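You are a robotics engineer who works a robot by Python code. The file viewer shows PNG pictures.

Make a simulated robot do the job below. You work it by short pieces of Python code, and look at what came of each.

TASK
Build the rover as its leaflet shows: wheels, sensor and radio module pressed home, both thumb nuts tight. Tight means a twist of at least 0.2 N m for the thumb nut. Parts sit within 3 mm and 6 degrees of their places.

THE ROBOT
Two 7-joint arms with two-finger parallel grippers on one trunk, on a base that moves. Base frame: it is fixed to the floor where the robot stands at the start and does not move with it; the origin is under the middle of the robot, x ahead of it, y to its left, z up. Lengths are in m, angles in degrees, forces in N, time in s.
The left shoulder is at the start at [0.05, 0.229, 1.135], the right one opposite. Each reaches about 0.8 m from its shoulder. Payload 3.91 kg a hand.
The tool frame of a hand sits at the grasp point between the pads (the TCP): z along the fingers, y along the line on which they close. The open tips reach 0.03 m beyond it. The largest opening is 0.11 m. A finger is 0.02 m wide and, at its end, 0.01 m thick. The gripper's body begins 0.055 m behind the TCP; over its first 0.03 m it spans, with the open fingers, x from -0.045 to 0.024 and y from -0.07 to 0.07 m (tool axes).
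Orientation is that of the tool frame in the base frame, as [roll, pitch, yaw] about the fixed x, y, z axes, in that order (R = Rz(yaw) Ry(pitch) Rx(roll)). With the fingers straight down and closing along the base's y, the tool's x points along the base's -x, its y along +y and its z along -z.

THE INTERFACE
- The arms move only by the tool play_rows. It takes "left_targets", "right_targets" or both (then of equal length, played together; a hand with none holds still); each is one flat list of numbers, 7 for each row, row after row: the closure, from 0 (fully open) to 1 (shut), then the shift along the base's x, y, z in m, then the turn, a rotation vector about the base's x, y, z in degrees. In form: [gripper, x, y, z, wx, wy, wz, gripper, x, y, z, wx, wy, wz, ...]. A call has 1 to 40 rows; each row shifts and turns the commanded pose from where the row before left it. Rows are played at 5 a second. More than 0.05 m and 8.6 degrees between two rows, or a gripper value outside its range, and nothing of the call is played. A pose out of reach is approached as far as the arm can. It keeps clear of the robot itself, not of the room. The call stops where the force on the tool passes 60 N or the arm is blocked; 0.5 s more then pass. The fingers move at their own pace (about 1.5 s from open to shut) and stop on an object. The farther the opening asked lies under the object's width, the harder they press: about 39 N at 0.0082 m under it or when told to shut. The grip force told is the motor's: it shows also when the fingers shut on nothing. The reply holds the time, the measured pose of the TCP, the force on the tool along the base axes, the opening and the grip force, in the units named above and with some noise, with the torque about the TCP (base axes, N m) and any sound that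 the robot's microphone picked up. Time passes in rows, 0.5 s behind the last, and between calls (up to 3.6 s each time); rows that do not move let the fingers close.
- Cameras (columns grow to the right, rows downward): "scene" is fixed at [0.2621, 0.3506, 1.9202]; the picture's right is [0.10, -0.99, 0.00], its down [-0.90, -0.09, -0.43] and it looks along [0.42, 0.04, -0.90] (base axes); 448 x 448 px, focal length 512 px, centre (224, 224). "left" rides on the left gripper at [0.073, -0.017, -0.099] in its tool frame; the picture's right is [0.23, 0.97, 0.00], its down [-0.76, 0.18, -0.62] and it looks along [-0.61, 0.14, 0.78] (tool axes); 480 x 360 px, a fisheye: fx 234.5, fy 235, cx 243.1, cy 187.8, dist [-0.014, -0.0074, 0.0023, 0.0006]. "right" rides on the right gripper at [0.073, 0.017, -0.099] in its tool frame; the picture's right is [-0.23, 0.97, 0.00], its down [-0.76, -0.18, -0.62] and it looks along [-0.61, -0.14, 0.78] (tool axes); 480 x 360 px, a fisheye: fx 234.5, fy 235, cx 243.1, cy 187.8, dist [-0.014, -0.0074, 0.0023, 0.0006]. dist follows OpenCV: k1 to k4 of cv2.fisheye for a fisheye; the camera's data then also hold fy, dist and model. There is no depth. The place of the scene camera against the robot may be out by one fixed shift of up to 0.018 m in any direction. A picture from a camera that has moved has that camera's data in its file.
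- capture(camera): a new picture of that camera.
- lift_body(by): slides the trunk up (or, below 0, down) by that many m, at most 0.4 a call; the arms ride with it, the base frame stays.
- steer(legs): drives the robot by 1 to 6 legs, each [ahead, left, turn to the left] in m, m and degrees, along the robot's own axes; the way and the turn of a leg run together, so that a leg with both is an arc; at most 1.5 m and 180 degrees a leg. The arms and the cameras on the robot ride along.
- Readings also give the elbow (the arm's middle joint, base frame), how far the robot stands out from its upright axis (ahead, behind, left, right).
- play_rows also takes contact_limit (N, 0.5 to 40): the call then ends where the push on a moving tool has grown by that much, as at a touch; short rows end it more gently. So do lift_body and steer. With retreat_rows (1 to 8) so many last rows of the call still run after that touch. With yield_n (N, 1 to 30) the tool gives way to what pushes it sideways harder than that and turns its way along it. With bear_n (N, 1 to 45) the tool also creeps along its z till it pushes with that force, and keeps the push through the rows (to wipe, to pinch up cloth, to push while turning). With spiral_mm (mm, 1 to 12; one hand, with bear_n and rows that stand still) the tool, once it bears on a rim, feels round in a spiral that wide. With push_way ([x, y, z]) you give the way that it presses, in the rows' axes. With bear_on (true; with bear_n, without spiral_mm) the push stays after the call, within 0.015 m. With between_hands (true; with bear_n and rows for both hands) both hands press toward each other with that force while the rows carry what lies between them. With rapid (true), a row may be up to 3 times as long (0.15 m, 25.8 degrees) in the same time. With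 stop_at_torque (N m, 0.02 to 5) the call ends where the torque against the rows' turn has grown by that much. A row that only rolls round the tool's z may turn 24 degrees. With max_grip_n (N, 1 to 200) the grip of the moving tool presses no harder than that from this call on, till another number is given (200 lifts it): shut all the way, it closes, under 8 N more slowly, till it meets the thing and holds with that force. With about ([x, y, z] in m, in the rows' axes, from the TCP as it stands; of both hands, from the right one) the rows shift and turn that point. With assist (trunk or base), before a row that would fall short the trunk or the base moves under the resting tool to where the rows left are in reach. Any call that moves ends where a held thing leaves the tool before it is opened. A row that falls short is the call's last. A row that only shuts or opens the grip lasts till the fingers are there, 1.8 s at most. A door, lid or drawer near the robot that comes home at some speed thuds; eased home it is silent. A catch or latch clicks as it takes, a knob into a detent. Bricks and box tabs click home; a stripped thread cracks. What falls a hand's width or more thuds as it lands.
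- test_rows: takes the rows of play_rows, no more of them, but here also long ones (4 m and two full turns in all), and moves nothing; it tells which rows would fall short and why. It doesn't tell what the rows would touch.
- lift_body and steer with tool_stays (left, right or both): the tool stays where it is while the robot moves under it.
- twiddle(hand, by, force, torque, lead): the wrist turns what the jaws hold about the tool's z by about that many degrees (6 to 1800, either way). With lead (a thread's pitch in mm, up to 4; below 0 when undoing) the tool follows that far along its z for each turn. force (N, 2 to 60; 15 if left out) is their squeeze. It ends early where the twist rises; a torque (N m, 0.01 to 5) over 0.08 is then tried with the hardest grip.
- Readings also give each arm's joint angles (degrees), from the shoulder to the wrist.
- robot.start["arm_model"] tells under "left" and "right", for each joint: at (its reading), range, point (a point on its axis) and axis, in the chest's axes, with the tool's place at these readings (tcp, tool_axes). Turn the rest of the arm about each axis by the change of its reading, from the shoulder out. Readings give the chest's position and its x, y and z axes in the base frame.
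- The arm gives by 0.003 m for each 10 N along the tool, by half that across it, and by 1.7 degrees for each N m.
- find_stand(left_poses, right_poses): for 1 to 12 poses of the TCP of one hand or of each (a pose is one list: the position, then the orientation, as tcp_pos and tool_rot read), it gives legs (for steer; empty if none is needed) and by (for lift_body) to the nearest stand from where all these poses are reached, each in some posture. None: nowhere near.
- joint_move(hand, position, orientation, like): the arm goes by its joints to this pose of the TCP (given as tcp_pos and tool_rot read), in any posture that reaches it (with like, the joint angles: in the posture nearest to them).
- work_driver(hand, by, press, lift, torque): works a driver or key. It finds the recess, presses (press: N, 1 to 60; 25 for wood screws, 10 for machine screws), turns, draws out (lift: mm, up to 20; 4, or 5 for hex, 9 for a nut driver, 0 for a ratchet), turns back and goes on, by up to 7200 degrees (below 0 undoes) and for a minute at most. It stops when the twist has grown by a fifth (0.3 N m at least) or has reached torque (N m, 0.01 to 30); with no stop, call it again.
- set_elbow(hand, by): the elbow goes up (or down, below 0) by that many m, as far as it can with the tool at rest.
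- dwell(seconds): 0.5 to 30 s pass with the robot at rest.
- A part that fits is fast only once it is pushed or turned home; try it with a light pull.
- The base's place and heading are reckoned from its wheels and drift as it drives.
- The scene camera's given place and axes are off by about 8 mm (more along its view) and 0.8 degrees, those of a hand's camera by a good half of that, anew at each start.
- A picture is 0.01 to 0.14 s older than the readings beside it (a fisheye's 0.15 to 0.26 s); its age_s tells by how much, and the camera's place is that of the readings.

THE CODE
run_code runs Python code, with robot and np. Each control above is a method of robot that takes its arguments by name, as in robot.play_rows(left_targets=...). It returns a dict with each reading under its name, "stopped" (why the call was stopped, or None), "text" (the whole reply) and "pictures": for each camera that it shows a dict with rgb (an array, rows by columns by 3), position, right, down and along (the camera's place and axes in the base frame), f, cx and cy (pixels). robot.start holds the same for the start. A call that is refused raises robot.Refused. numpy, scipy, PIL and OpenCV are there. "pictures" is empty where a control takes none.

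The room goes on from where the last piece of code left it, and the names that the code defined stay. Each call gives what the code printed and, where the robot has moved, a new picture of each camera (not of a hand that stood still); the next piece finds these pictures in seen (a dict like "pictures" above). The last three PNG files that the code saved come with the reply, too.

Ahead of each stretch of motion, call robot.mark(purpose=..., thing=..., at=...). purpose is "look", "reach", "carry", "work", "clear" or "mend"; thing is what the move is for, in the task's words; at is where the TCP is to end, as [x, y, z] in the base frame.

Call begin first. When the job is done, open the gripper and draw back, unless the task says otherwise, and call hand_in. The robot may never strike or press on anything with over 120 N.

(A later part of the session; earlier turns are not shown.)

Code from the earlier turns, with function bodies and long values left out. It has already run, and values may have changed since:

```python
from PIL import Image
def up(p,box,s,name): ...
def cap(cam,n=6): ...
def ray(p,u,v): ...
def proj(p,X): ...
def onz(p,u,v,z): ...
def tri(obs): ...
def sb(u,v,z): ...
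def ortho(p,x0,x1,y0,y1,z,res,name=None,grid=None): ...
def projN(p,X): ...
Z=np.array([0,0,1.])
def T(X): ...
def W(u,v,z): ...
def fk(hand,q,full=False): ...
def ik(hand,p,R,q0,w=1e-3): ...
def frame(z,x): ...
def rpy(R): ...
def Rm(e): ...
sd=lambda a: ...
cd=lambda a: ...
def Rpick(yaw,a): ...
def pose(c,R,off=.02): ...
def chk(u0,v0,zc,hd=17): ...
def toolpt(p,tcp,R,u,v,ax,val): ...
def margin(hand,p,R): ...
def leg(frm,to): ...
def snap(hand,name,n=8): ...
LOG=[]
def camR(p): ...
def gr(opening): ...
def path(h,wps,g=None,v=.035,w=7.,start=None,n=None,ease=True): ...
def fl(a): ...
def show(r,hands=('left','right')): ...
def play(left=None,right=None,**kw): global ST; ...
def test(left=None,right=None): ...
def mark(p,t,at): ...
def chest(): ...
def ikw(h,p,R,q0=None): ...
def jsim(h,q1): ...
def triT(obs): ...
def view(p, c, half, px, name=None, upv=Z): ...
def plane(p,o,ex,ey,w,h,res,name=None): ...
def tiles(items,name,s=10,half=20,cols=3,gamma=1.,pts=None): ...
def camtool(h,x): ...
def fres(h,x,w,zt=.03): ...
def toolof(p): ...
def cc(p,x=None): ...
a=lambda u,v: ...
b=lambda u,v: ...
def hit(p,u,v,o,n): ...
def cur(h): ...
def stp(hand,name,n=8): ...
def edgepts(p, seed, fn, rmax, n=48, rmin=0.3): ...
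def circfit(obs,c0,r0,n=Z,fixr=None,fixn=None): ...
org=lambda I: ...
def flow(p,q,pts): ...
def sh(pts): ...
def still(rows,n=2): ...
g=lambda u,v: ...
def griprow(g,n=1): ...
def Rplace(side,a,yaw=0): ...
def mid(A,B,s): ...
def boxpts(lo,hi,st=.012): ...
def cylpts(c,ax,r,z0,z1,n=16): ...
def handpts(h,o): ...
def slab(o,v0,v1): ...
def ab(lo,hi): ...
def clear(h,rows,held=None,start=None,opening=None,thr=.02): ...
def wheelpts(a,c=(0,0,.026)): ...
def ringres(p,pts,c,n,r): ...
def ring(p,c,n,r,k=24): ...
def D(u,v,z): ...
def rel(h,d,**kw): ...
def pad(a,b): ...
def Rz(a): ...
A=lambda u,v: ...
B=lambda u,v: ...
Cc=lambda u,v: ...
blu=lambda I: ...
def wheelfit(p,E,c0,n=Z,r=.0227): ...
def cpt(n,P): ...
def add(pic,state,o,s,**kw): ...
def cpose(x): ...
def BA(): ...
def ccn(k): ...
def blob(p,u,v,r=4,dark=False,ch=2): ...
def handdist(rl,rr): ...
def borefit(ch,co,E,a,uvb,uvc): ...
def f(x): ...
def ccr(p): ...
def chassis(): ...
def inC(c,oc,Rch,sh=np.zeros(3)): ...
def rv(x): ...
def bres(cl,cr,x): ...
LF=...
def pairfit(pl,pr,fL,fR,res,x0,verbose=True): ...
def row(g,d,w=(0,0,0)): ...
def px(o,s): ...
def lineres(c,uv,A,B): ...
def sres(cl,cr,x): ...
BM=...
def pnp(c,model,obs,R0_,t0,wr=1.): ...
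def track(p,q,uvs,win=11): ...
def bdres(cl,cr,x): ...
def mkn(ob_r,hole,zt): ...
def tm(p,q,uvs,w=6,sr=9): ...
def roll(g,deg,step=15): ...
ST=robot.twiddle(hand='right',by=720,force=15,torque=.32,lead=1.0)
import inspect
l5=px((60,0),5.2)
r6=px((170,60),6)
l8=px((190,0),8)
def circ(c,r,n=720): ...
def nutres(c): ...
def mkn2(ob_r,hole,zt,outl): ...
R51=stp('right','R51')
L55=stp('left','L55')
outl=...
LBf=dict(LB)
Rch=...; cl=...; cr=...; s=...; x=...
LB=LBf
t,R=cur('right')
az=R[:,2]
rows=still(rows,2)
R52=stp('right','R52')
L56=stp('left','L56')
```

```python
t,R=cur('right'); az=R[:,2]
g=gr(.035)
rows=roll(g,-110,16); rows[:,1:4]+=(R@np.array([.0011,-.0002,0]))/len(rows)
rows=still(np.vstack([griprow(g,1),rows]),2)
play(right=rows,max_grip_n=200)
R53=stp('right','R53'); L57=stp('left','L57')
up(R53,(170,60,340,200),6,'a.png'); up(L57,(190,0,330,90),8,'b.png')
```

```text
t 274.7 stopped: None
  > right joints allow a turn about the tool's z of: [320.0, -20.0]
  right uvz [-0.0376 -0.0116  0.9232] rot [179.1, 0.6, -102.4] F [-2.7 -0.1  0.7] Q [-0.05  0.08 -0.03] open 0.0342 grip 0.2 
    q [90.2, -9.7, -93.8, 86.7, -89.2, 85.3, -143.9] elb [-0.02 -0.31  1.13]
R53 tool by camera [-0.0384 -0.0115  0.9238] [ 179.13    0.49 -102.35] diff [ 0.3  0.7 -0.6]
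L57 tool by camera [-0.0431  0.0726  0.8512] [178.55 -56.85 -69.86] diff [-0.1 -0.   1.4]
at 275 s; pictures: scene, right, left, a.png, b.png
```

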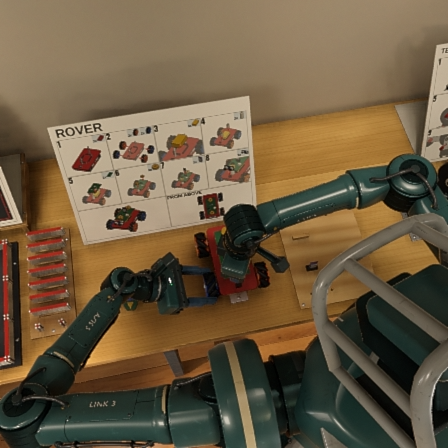

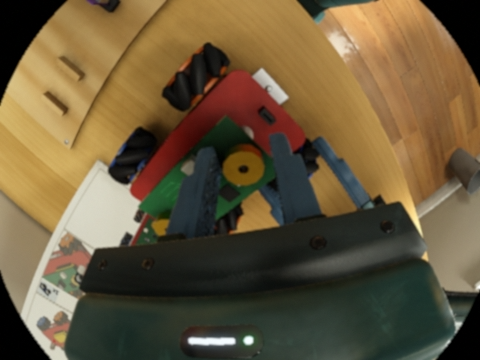

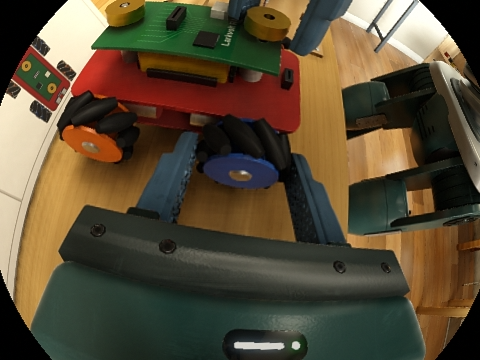

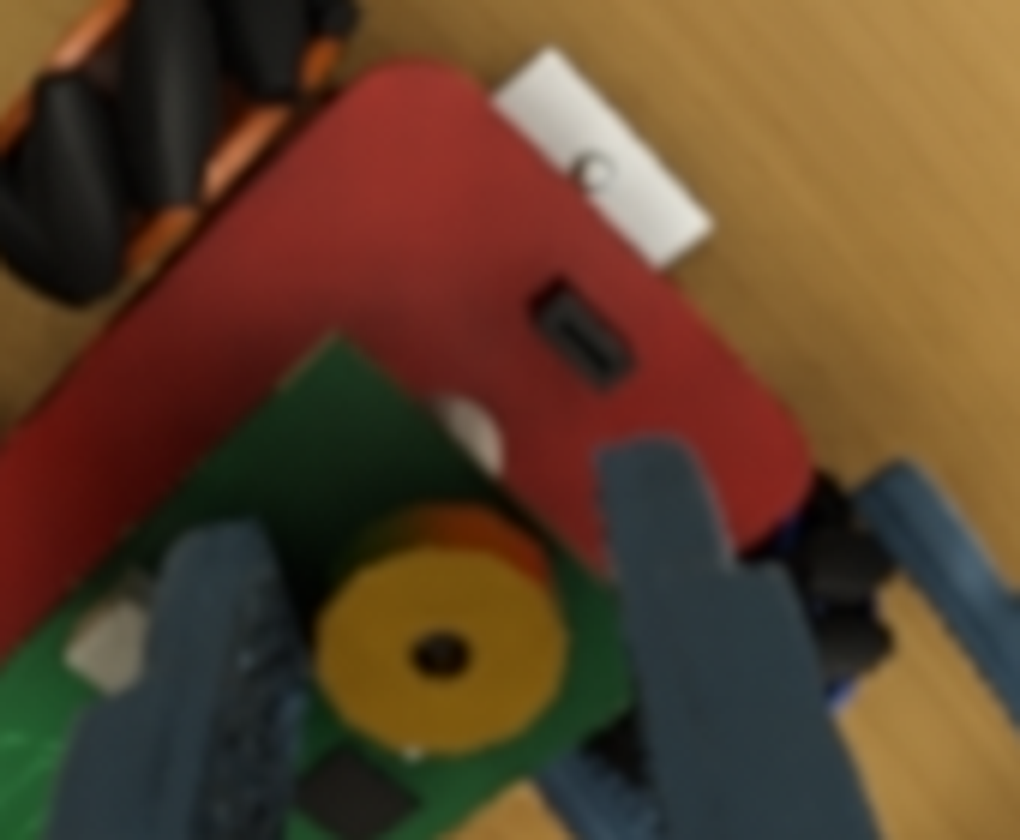

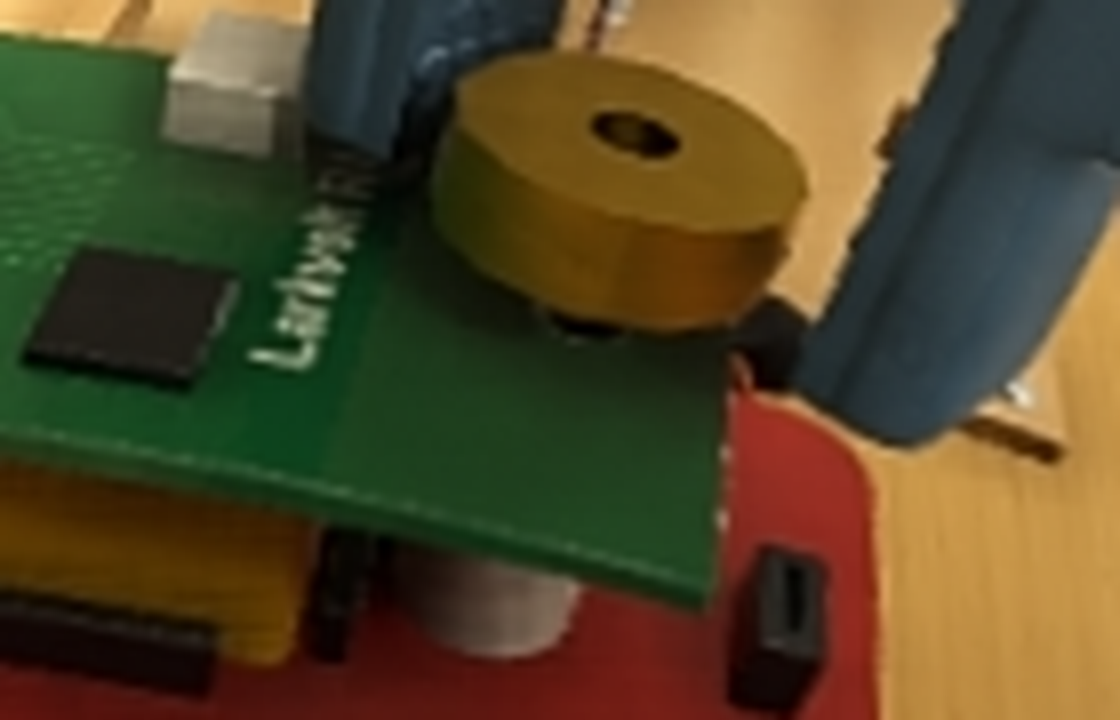

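```python
show(ST,['left'])
t,R=cur('right'); mark('mend','thumb nut',t+Z*.0025)
play(right=still(np.array([row(g,Z*.00125)]*2),3)); show(ST,['left'])
R54=stp('right','R54'); L58=stp('left','L58')
up(R54,(170,60,340,200),6,'a.png'); up(L58,(190,0,330,90),8,'b.png'); up(L58,(60,0,310,140),5.2,'c.png')
```

```text
t 274.7 stopped: None
  > right joints allow a turn about the tool's z of: [320.0, -20.0]
  left uvz [-0.0431  0.0737  0.8521] rot [178.7, -56.8, -70.0] F [ 4.   2.3 -0.8] Q [-0.08  0.2   0.41] open 0.0583 grip 38.1 
    q [39.8, 80.7, -70.2, 113.4, -43.7, 47.3, -92.5] elb [-0.28  0.37  1.08]
t 275.8 stopped: None
  > right joints allow a turn about the tool's z of: [320.0, -20.0]
  right uvz [-0.0378 -0.0107  0.9251] rot [179.4, 0.7, -102.7] F [-0.9  0.3  0.1] Q [-0.01  0.    0.  ] open 0.0346 grip 0.1 
    q [90.5, -9.7, -93.5, 86.6, -89.2, 85.4, -143.7] elb [-0.02 -0.31  1.13]
t 275.8 stopped: None
  > right joints allow a turn about the tool's z of: [320.0, -20.0]
  left uvz [-0.0443  0.0715  0.8518] rot [178.8, -57.0, -70.4] F [ 2.3  0.9 -0.5] Q [-0.05  0.16  0.23] open 0.0583 grip 38.6 
    q [39.9, 80.6, -70.2, 113.4, -43.9, 47.7, -92.5] elb [-0.28  0.37  1.08]
R54 tool by camera [-0.0384 -0.011   0.9268] [ 179.34    0.8  -102.74] diff [ 0.5  0.5 -1.7]
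L58 tool by camera [-0.0442  0.0717  0.8519] [178.74 -56.86 -70.52] diff [-0.  -0.1 -0.3]
at 276 s; pictures: scene, a.png, b.png, c.png
```

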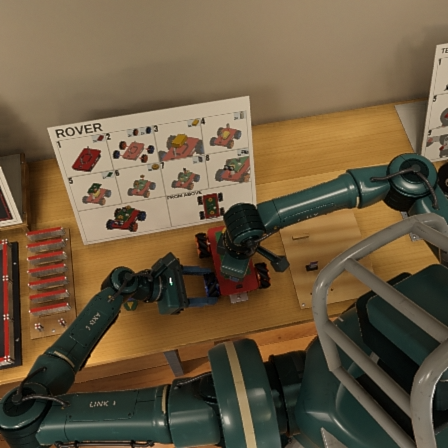

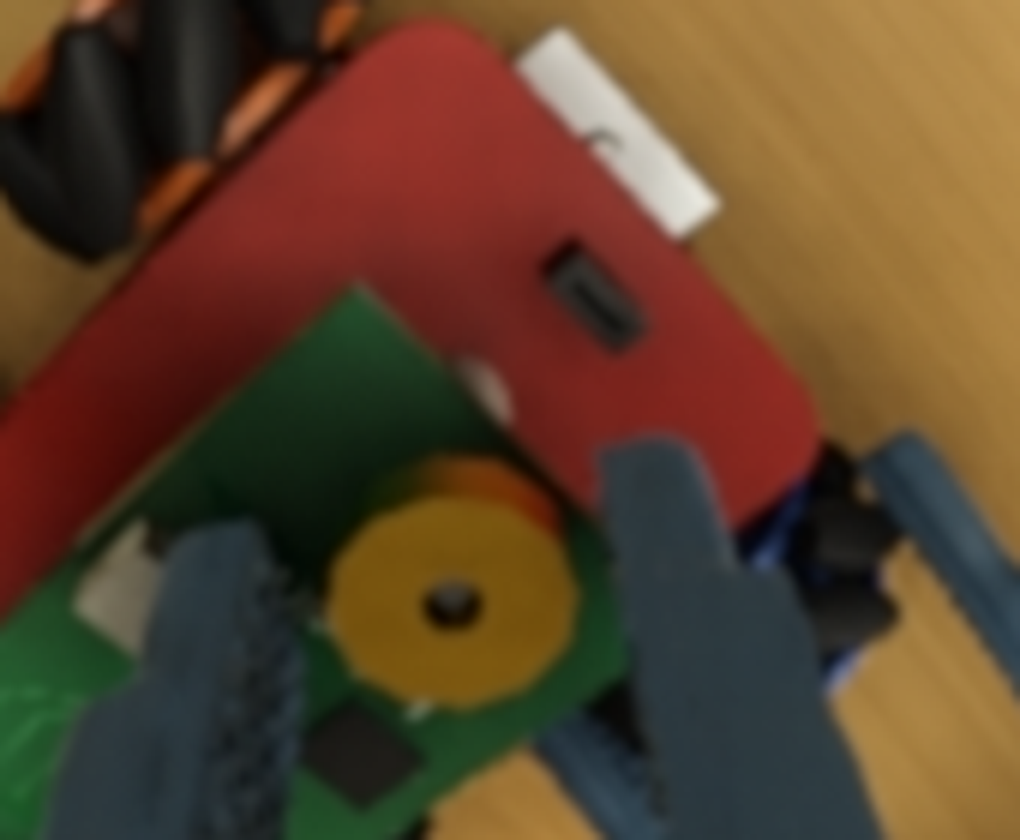

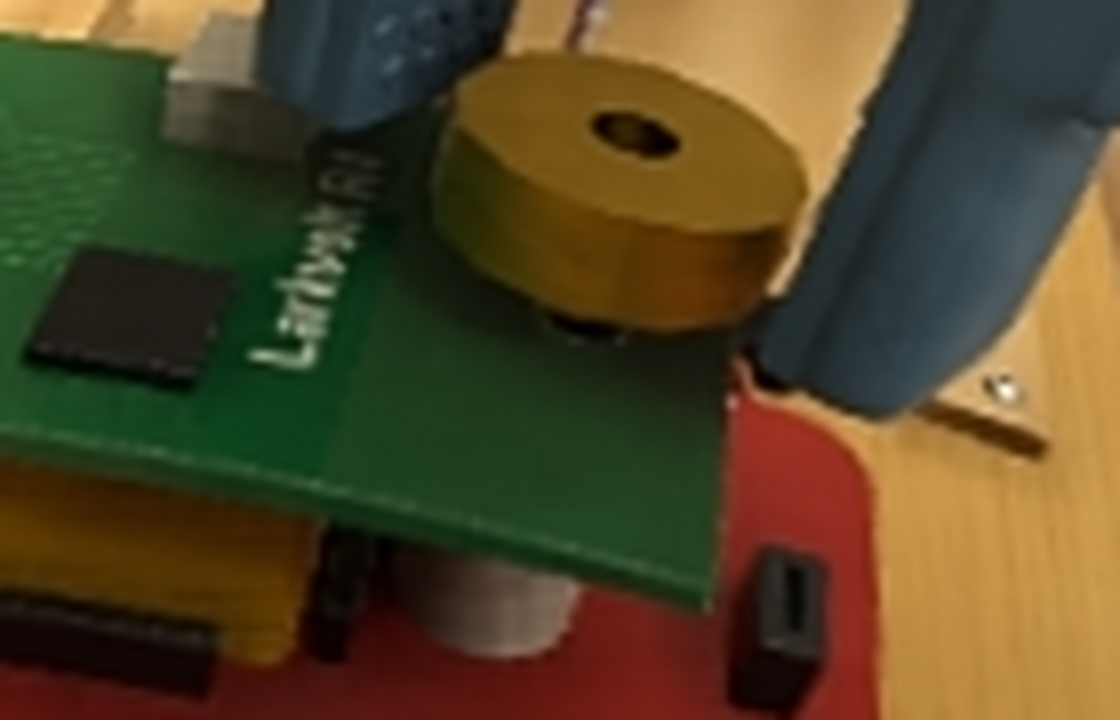

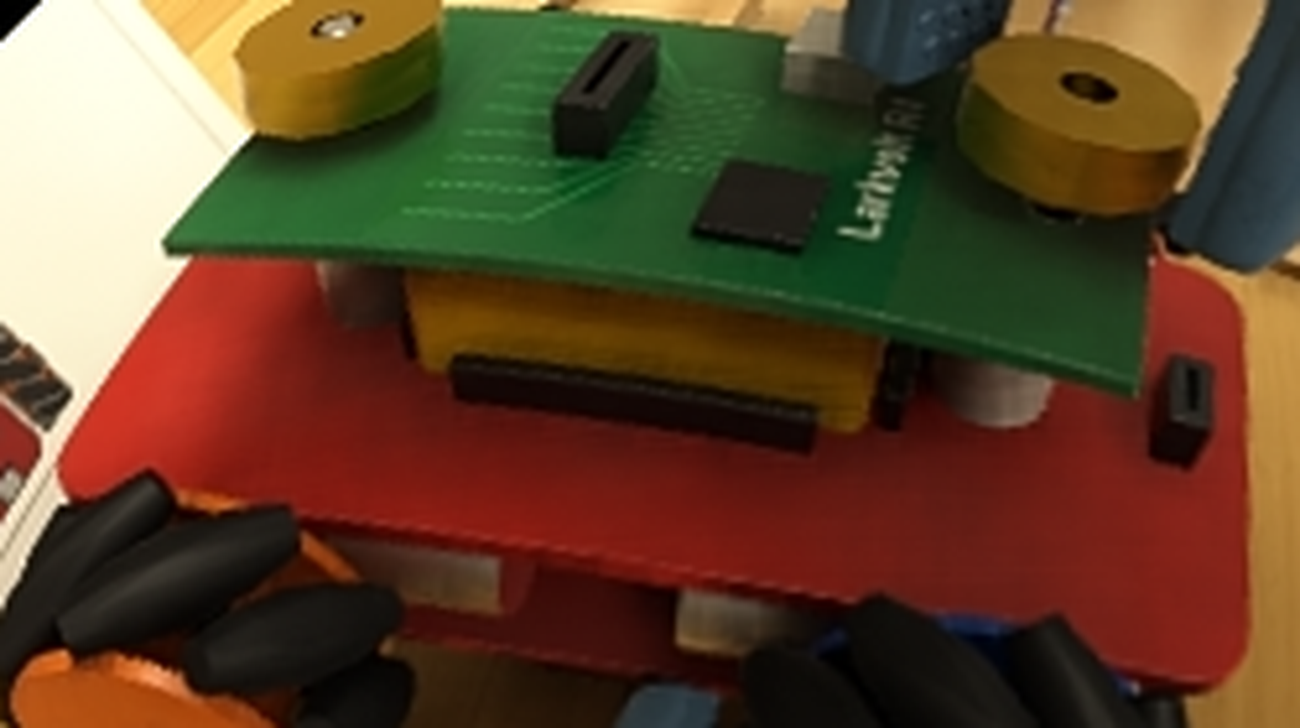

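```python
LB={'FL':l5(165,241),'NL':l5(1135,387),'so':l5(606,63)}
def mkn3(ob_r,hole,holeL):
    def nres(cl,cr,x):
        P_=lambda k:(x[3:6]+rv(x[6:9])@np.array(BM[k]))/1000
        o=[proj(cl,P_(k))-uv for k,uv in LB.items()]+[proj(cr,P_(k))-uv for k,uv in ob_r.items()]+[proj(cr,x[:3]/1000)-hole,proj(cl,x[:3]/1000)-holeL]
        return np.r_[np.ravel(o),x[6:8]*.8,(x[5]-32.65)*2,(x[1]-1.0)*.6]
    return nres
for L_,R_,so_,NR,ho in [(L57,R53,(583,335),(338,329),(441,655)),(L58,R54,(595,298),(357,281),(452,605))]:
    x,(cl,cr),Rch,s=pairfit(L_,R_,LF,{'so_':r6(*so_)},mkn3({'NR':r6(*NR)},r6(*ho),l8(635,135)),[-43.5,0,50,0,0,31,0,0,0])
    print('tcp',cr['t']*1000, 'axis',cr['R'][:,2]); print('nut in tool',cr['R'].T@(x[:3]/1000-cr['t'])*1000)
    for sy in(-1,1):
        for sx in (-1,1):
            P=cr['t']+cr['R']@np.array([sx*.01,sy*.0173,.03]); print(sx,sy,(P*1000).round(1),((proj(cl,P)-[190,0])*8).round(0),((proj(cr,P)-[170,60])*6).round(0))
a=Image.fromarray(L56['rgb']).crop((95,0,160,35)).resize((910,490),Image.LANCZOS); b=Image.fromarray(L58['rgb']).crop((95,0,160,35)).resize((910,490),Image.LANCZOS)
im=Image.new('RGB',(910,980)); im.paste(a,(0,0)); im.paste(b,(0,490)); im.save('a.png')
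```

```text
cam corr [-0.36 -0.2  -1.45 -0.02  0.05  0.05  0.27 -0.03 -0.37 -0.03 -0.06 -0.05] rms 0.40800000000000003 
 x [-43.8    1.64  49.48  -0.51   0.23  32.56  -1.1    0.1   -1.82] sd [0.24 0.35 0.3  0.17 0.28 0.16 0.4  0.28 0.29]
tcp [-47.9692  -1.9376  69.862 ] axis [-0.0004  0.006  -1.    ]
nut in tool [-5.109  -1.8145 20.4056]
-1 -1 [-28.   -2.   39.9] [393. 165.] [316. 668.]
1 -1 [-38.2 -19.2  39.8] [548. 103.] [263. 515.]
-1 1 [-57.7  15.7  40. ] [785. 390.] [622. 609.]
1 1 [-68.   -1.5  39.9] [912. 310.] [591. 446.]
cam corr [ 1.28  0.1  -0.83  0.01  0.03  0.01  0.27 -0.06 -0.37  0.04 -0.01 -0.1 ] rms 0.388 
 x [-43.8    1.39  49.33  -0.62   0.3   32.53  -0.97   0.11  -1.92] sd [0.24 0.35 0.3  0.17 0.28 0.17 0.4  0.28 0.29]
tcp [-44.3516  -0.1282  72.8388] axis [ 0.004   0.0072 -1.    ]
nut in tool [-1.3878  0.294  23.5229]
-1 -1 [-24.2  -0.1  42.9] [345. 133.] [316. 668.]
1 -1 [-34.4 -17.3  42.8] [507.  72.] [263. 515.]
-1 1 [-54.   17.5  42.9] [746. 356.] [622. 609.]
1 1 [-64.2   0.3  42.8] [879. 278.] [591. 446.]
at 276 s; pictures: a.png
```

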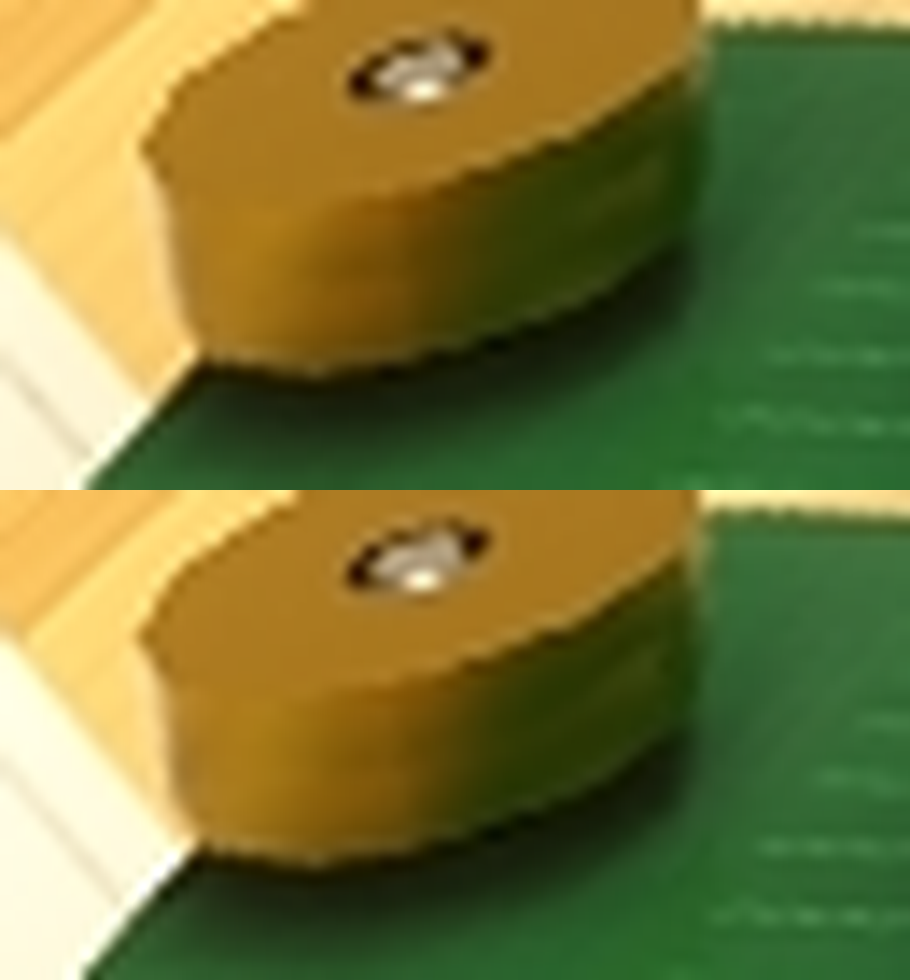

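```python
t,R=cur('right'); mark('work','thumb nut',t-Z*.001)
ST=robot.twiddle(hand='right',by=1260,force=15,torque=.32,lead=0.1); LOG.append(ST); show(ST)
R55=stp('right','R55'); L59=stp('left','L59')
up(R55,(170,60,340,200),6,'a.png'); up(L59,(190,0,330,90),8,'b.png')
```

```text
t 336.3 stopped: None
  > fingers rolled: 1260.0
  > strokes: 12
  left uvz [-0.0456  0.0708  0.8521] rot [178.6, -56.9, -71.0] F [-0.5  0.1  0.9] Q [ 0.    0.22 -0.05] open 0.0583 grip 38.9 
    q [40.0, 80.3, -70.2, 113.3, -44.1, 48.2, -92.5] elb [-0.28  0.37  1.08]
  right uvz [-0.0392 -0.0087  0.921 ] rot [-179.2, 0.5, -43.5] F [-0.  -0.7 -0.2] Q [ 0.   -0.02  0.  ] open 0.0398 grip 0.1 
    q [94.8, -10.6, -98.1, 86.7, -85.2, 80.4, 157.6] elb [-0.03 -0.31  1.15]
R55 tool by camera [-0.0388 -0.0082  0.9221] [-179.21    0.49  -43.52] diff [-0.3 -0.6 -1.1]
L59 tool by camera [-0.0461  0.0711  0.8523] [178.3  -56.78 -70.83] diff [ 0.   0.5 -0.4]
at 336 s; pictures: scene, right, a.png, b.png
```

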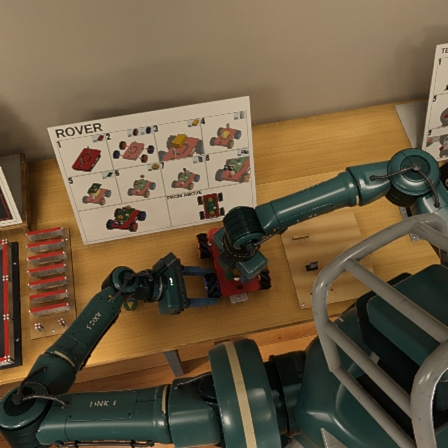

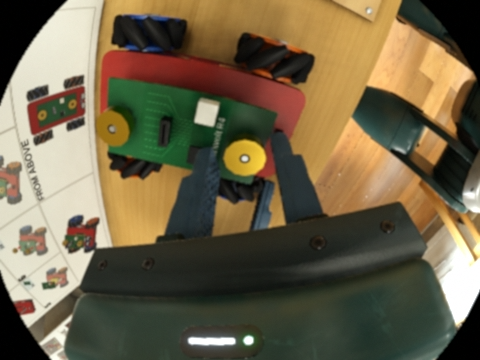

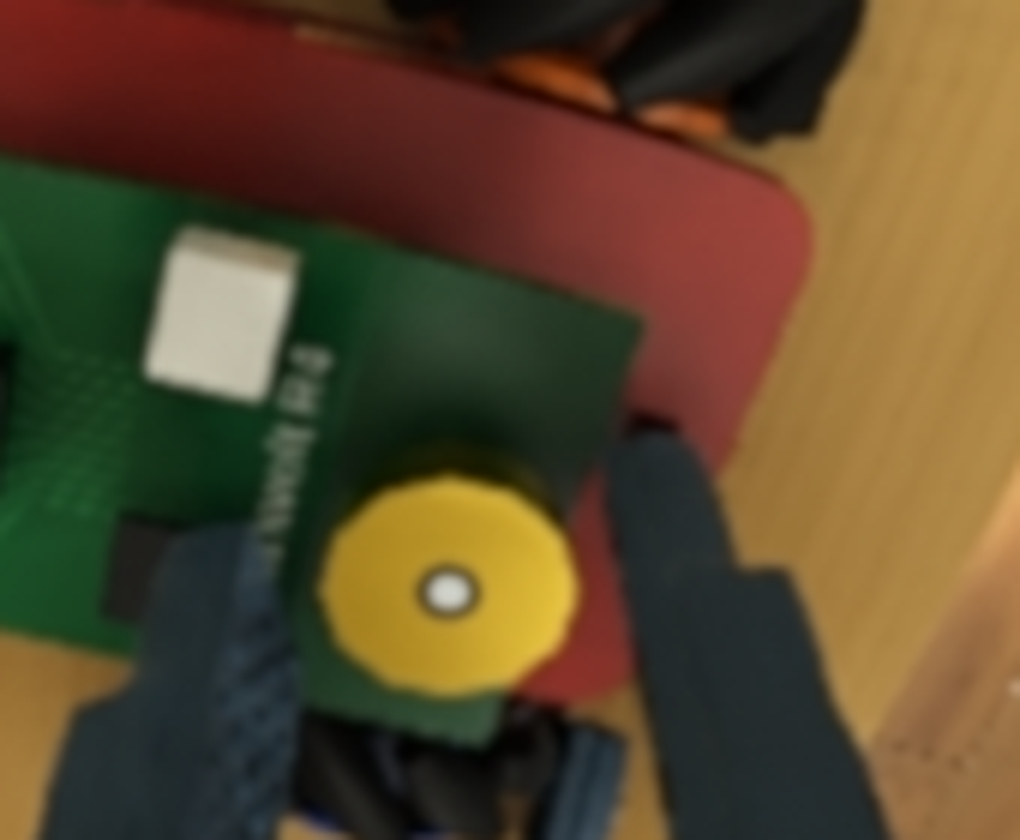

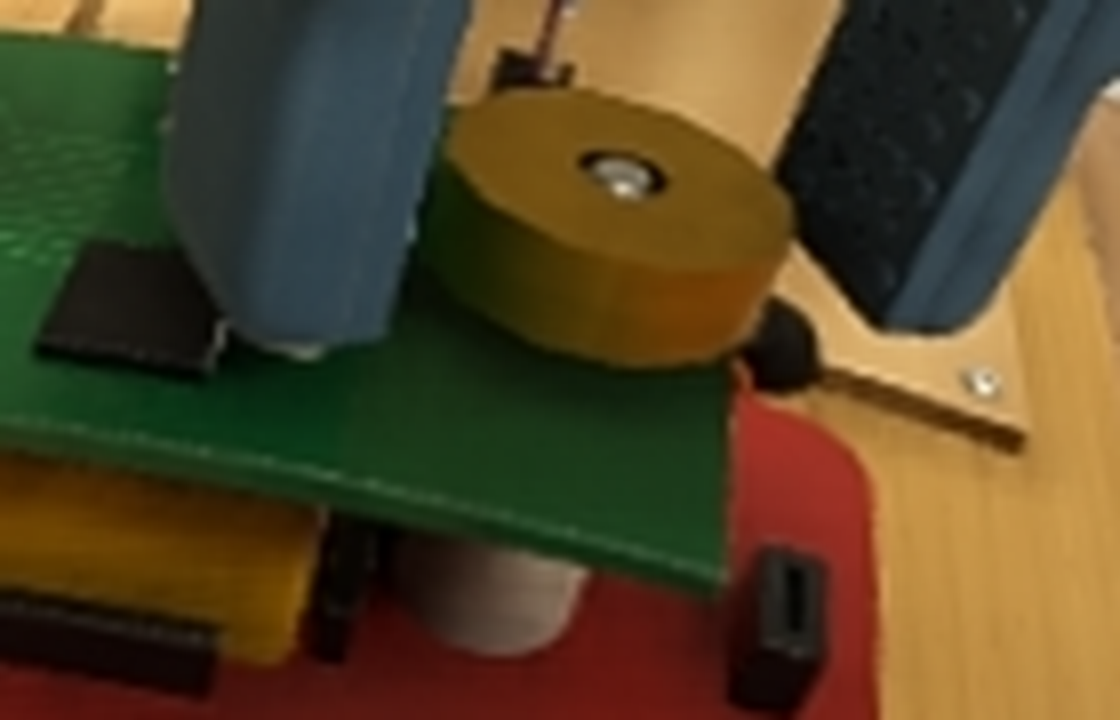

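```python
print(ST['text'])
LB={'FL':l5(164,241),'NL':l8(725,581),'so':l5(608,62)}
x,(cl,cr),Rch,s=pairfit(L59,R55,LF,{},mkn3({'NR':r6(645,318),'NL':r6(490,748)},r6(449,591),l8(622,175)),[-43.5,0,46,0,0,31,0,0,0])
print('tcp',cr['t']*1000, 'axis',cr['R'][:,2],'y',cr['R'][:,1]); print('nut in tool',cr['R'].T@(x[:3]/1000-cr['t'])*1000)
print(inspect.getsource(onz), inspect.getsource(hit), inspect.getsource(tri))
up(R55,(80,0,330,210),5,'a.png'); up(L59,(60,0,310,140),5.2,'c.png')
```

```text
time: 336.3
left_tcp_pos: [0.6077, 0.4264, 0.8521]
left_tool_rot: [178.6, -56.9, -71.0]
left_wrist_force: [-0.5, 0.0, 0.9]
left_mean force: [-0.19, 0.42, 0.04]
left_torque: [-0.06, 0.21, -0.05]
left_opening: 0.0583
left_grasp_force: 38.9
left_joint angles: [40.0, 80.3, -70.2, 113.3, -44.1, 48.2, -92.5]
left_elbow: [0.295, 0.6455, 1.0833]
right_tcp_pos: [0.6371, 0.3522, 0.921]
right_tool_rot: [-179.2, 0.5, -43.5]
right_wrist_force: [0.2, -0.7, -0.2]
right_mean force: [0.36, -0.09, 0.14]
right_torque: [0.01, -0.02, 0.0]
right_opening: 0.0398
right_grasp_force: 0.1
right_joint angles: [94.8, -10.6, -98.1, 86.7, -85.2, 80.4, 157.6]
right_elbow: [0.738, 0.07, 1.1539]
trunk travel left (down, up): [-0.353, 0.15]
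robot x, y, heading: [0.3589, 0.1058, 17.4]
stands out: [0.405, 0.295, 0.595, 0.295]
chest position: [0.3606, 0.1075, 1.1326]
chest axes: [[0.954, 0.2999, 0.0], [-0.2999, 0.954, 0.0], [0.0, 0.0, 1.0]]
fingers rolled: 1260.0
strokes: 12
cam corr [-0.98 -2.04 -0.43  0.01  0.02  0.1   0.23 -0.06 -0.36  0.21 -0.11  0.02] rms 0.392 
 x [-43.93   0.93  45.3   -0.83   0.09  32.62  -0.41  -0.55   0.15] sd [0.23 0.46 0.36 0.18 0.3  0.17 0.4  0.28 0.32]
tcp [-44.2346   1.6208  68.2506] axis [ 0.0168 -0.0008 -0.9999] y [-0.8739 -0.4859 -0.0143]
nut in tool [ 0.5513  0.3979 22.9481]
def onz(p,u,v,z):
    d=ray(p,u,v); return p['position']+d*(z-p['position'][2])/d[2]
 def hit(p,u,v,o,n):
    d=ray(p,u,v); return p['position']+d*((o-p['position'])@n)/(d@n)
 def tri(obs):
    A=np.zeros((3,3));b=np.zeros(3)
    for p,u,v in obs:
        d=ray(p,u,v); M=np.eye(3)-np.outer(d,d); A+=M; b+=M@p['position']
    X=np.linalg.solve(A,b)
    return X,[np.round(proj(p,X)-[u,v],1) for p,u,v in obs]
at 336 s; pictures: a.png, c.png
```

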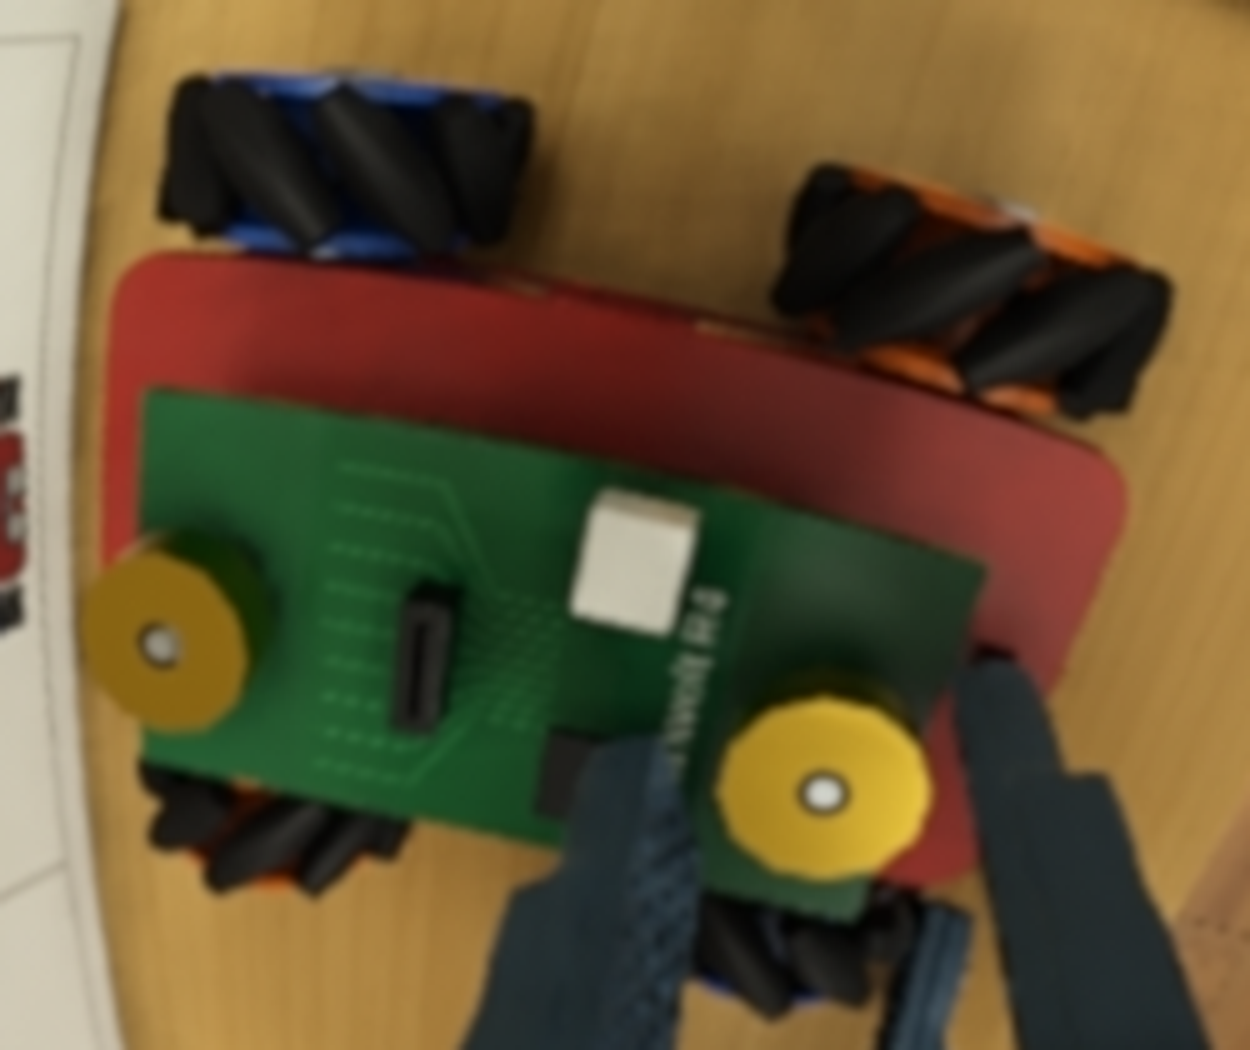

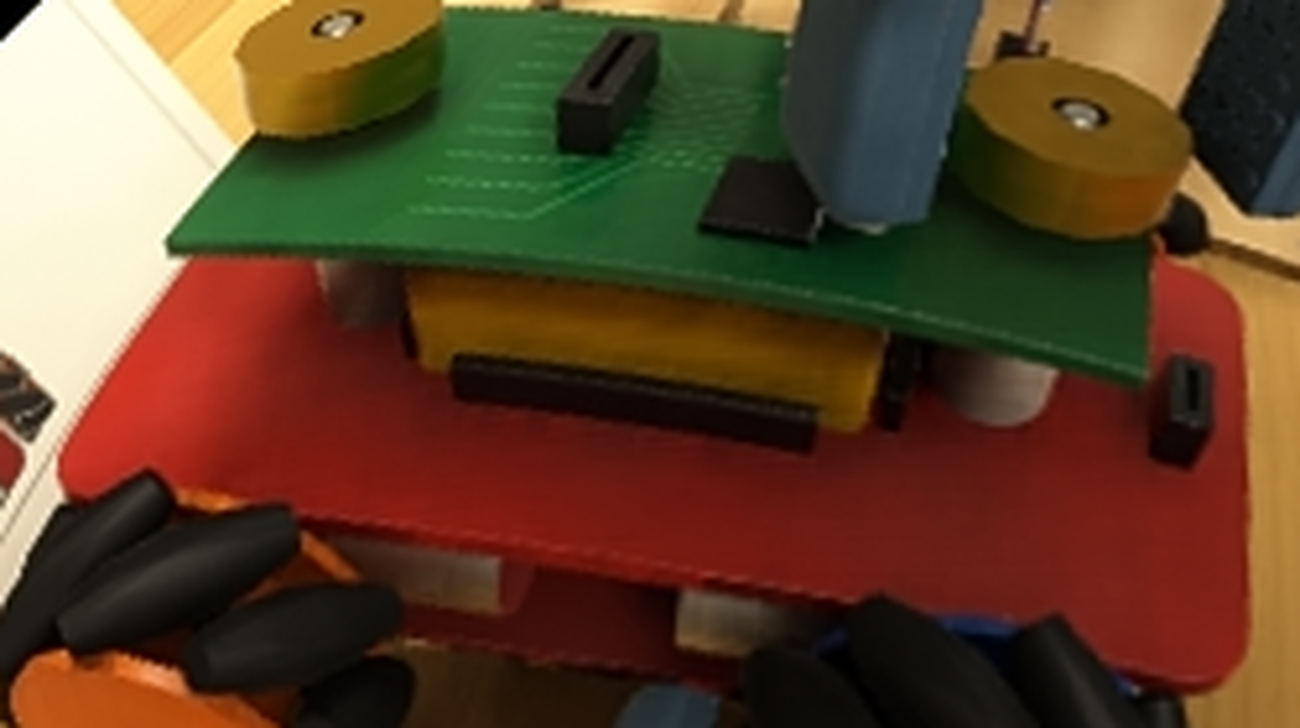

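```python
r5=px((80,0),5)
print('far nut',tri([(cl,*l5(337,24)),(cr,*r5(160,645))]))
print('near nut',tri([(cl,*l5(1081,116)),(cr,*r5(824,793))]))
print('socket',tri([(cl,*l5(608,63)),(cr,*r5(421,667))]))
PL=np.array([onz(cr,*r6(*uv),.0395)*1000 for uv in [(145,372),(265,405),(295,278),(178,245)]]); print(PL.round(1))
SK=np.array([onz(cr,*r5(*uv),.0403)*1000 for uv in [(392,724),(437,733),(451,607),(407,599),(417,708),(427,627)]]); print(SK.round(1))
SK=np.array([onz(cl,*l5(*uv),.0403)*1000 for uv in [(559,97),(610,101),(658,32),(615,29),(592,87),(628,42)]]); print(SK.round(1))
E=np.vstack([PL[i][:2]+(PL[(i+1)%4][:2]-PL[i][:2])*s_ for i in range(4) for s_ in np.linspace(0,1,15)])-cr['t'][:2]*1000
for r0 in (12.5,16,20):
    o=[]
    for a in range(-30,140,10):
        q=E@np.array([[cd(a),-sd(a)],[sd(a),cd(a)]]); q=np.abs(np.c_[np.abs(q[:,0])-(r0+5.2),q[:,1]])-[5.2,10]
        o.append((a,round(float((np.linalg.norm(np.maximum(q,0),axis=1)+np.minimum(q.max(1),0)).min()),1)))
    print(r0,o)
print(LOG[-15]['text'][-400:]); print(LOG[-14]['text'][-400:]); print(LOG[-13]['text'][-400:]); print(LOG[-12]['text'][-400:])
```

```text
far nut (array([0.0432, 0.001 , 0.046 ]), [array([0.1, 0. ]), array([-0.1,  0. ])])
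near nut (array([-0.044 ,  0.0011,  0.0451]), [array([-0.1, -0. ]), array([0.1, 0. ])])
socket (array([ 0.0089, -0.0003,  0.0404]), [array([0.6, 0.2]), array([-0.7,  0. ])])
[[ -8.8 -12.   39.5]
 [-21.3 -11.5  39.5]
 [-21.1 -25.3  39.5]
 [ -9.5 -25.8  39.5]]
[[11.6  8.7 40.3]
 [ 5.4  8.5 40.3]
 [ 5.7 -9.3 40.3]
 [11.4 -9.2 40.3]
 [ 8.5  5.6 40.3]
 [ 8.4 -6.  40.3]]
[[ 12.1   8.4  40.3]
 [  6.2   8.4  40.3]
 [  6.4 -10.2  40.3]
 [ 11.8 -10.   40.3]
 [  9.3   5.5  40.3]
 [  9.   -6.7  40.3]]
12.5 [(-30, 3.5), (-20, 3.1), (-10, 2.0), (0, 3.1), (10, 6.9), (20, 10.1), (30, 12.8), (40, 15.1), (50, 17.8), (60, 20.5), (70, 17.8), (80, 15.3), (90, 12.9), (100, 9.2), (110, 5.8), (120, 2.9), (130, 1.9)]
16 [(-30, 0.0), (-20, -0.4), (-10, -1.1), (0, 3.1), (10, 6.9), (20, 10.1), (30, 13.1), (40, 16.3), (50, 19.6), (60, 22.4), (70, 19.1), (80, 15.9), (90, 13.0), (100, 8.7), (110, 4.6), (120, 1.2), (130, -0.9)]
20 [(-30, -4.0), (-20, -4.4), (-10, -1.6), (0, 3.1), (10, 6.9), (20, 10.5), (30, 14.4), (40, 18.3), (50, 22.1), (60, 24.4), (70, 20.5), (80, 16.7), (90, 13.0), (100, 8.1), (110, 3.3), (120, -0.5), (130, -2.7)]
.1, -90.0, 67.0, -93.4, 89.0, -150.6]
right_elbow: [0.7332, 0.0756, 1.1153]
right joints allow a turn about the tool's z of: [320.0, -20.0]
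trunk travel left (down, up): [-0.354, 0.149]
robot x, y, heading: [0.3589, 0.1058, 17.3]
stands out: [0.484, 0.295, 0.594, 0.295]
chest position: [0.3599, 0.1091, 1.1333]
chest axes: [[0.954, 0.2999, 0.0003], [-0.2999, 0.954, 0.0001], [-0.0002, -0.0002, 1.0]]
, -12.0, -89.4, 67.1, -94.2, 89.7, -60.8]
right_elbow: [0.7357, 0.0748, 1.114]
right joints allow a turn about the tool's z of: [230.0, -110.0]
trunk travel left (down, up): [-0.354, 0.149]
robot x, y, heading: [0.3588, 0.1058, 17.4]
stands out: [0.48, 0.295, 0.594, 0.295]
chest position: [0.36, 0.109, 1.1332]
chest axes: [[0.954, 0.2999, 0.0002], [-0.2999, 0.954, 0.0003], [-0.0001, -0.0003, 1.0]]
rasp_force: 0.1
right_joint angles: [90.2, -12.5, -95.3, 66.9, -88.5, 85.4, 119.6]
right_elbow: [0.7345, 0.074, 1.1314]
trunk travel left (down, up): [-0.354, 0.149]
robot x, y, heading: [0.3589, 0.1058, 17.4]
stands out: [0.492, 0.295, 0.595, 0.295]
chest position: [0.3601, 0.1093, 1.1332]
chest axes: [[0.954, 0.2999, 0.0], [-0.2999, 0.954, 0.0], [0.0, 0.0, 1.0]]
fingers rolled: 1080.0
strokes: 7
.0, 85.1, 5.2]
right_elbow: [0.7348, 0.0774, 1.1317]
trunk travel left (down, up): [-0.354, 0.149]
robot x, y, heading: [0.3589, 0.1057, 17.3]
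stands out: [0.486, 0.295, 0.595, 0.295]
chest position: [0.3601, 0.1092, 1.1332]
chest axes: [[0.954, 0.2999, -0.0001], [-0.2999, 0.954, 0.0], [0.0001, 0.0, 1.0]]
fingers rolled: 307.0
strokes: 5
stopped: the twist at the wrist rose to the torque asked for
at 336 s; pictures: none, as the robot has not moved
```

```python
t,R=cur('right'); az=R[:,2]
g=gr(.036)
rows=roll(g,-60,15); rows[:,1:4]+=(R@np.array([.0005,.0004,0]))/len(rows)
play(right=np.vstack([rows,griprow(g,1),griprow(1,1)]),max_grip_n=14)
R56=stp('right','R56'); L60=stp('left','L60')
play(right=roll(1,75,4),stop_at_torque=.1); show(ST,['left'])
R57=stp('right','R57'); L61=stp('left','L61')
up(R56,(170,60,340,200),6,'c.png');up(R57,(170,60,340,200),6,'a.png'); up(L61,(190,0,330,90),8,'b.png')
```

```text
t 338.8 stopped: None
  > right joints allow a turn about the tool's z of: [70.0, -270.0]
  right uvz [-0.0401 -0.0118  0.9211] rot [-179.0, -0.2, 16.8] F [1.1 3.  0.1] Q [-0.06  0.03 -0.01] open 0.0248 grip 11.4 
    q [93.7, -10.1, -97.0, 87.1, -86.3, 81.6, 97.4] elb [-0.02 -0.31  1.15]
R56 tool by camera [-0.0395 -0.0102  0.9227] [-178.96   -0.19   16.83] diff [ 0.6 -1.6 -1.6]
L60 tool by camera [-0.0462  0.0709  0.8523] [178.31 -56.79 -70.82] diff [ 0.   0.6 -0.4]
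t 342.4 stopped: stopped in row 12 (right hand): the torque grew by the amount asked; the commanded pose is now the measured one
  > right joints allow a turn about the tool's z of: [30.0, -310.0]
  > stopped in row 12 (right hand): the torque grew by the amount asked; the commanded pose is now the measured one
  right uvz [-0.04   -0.0116  0.9209] rot [-179.1, 0.5, -25.8] F [ 0.1  0.4 -0.3] Q [ 0.    0.04 -0.01] open 0.0248 grip 11.6 
    q [94.5, -10.3, -97.8, 87.1, -85.6, 80.7, 140.0] elb [-0.02 -0.31  1.15]
t 342.4 stopped: stopped in row 12 (right hand): the torque grew by the amount asked; the commanded pose is now the measured one
  > right joints allow a turn about the tool's z of: [30.0, -310.0]
  > stopped in row 12 (right hand): the torque grew by the amount asked; the commanded pose is now the measured one
  left uvz [-0.0457  0.0705  0.8521] rot [178.6, -56.9, -71.0] F [-0.4 -0.6  0.1] Q [-0.02  0.23 -0.02] open 0.0583 grip 38.6 
    q [40.0, 80.3, -70.2, 113.4, -44.1, 48.2, -92.5] elb [-0.28  0.37  1.08]
R57 tool by camera [-0.0393 -0.0103  0.9224] [-179.12    0.43  -25.75] diff [-0.3 -1.5 -1.5]
L61 tool by camera [-0.0462  0.0708  0.8523] [178.29 -56.82 -70.81] diff [-0.   0.5 -0.3]
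at 342 s; pictures: scene, right, c.png, a.png, b.png
```

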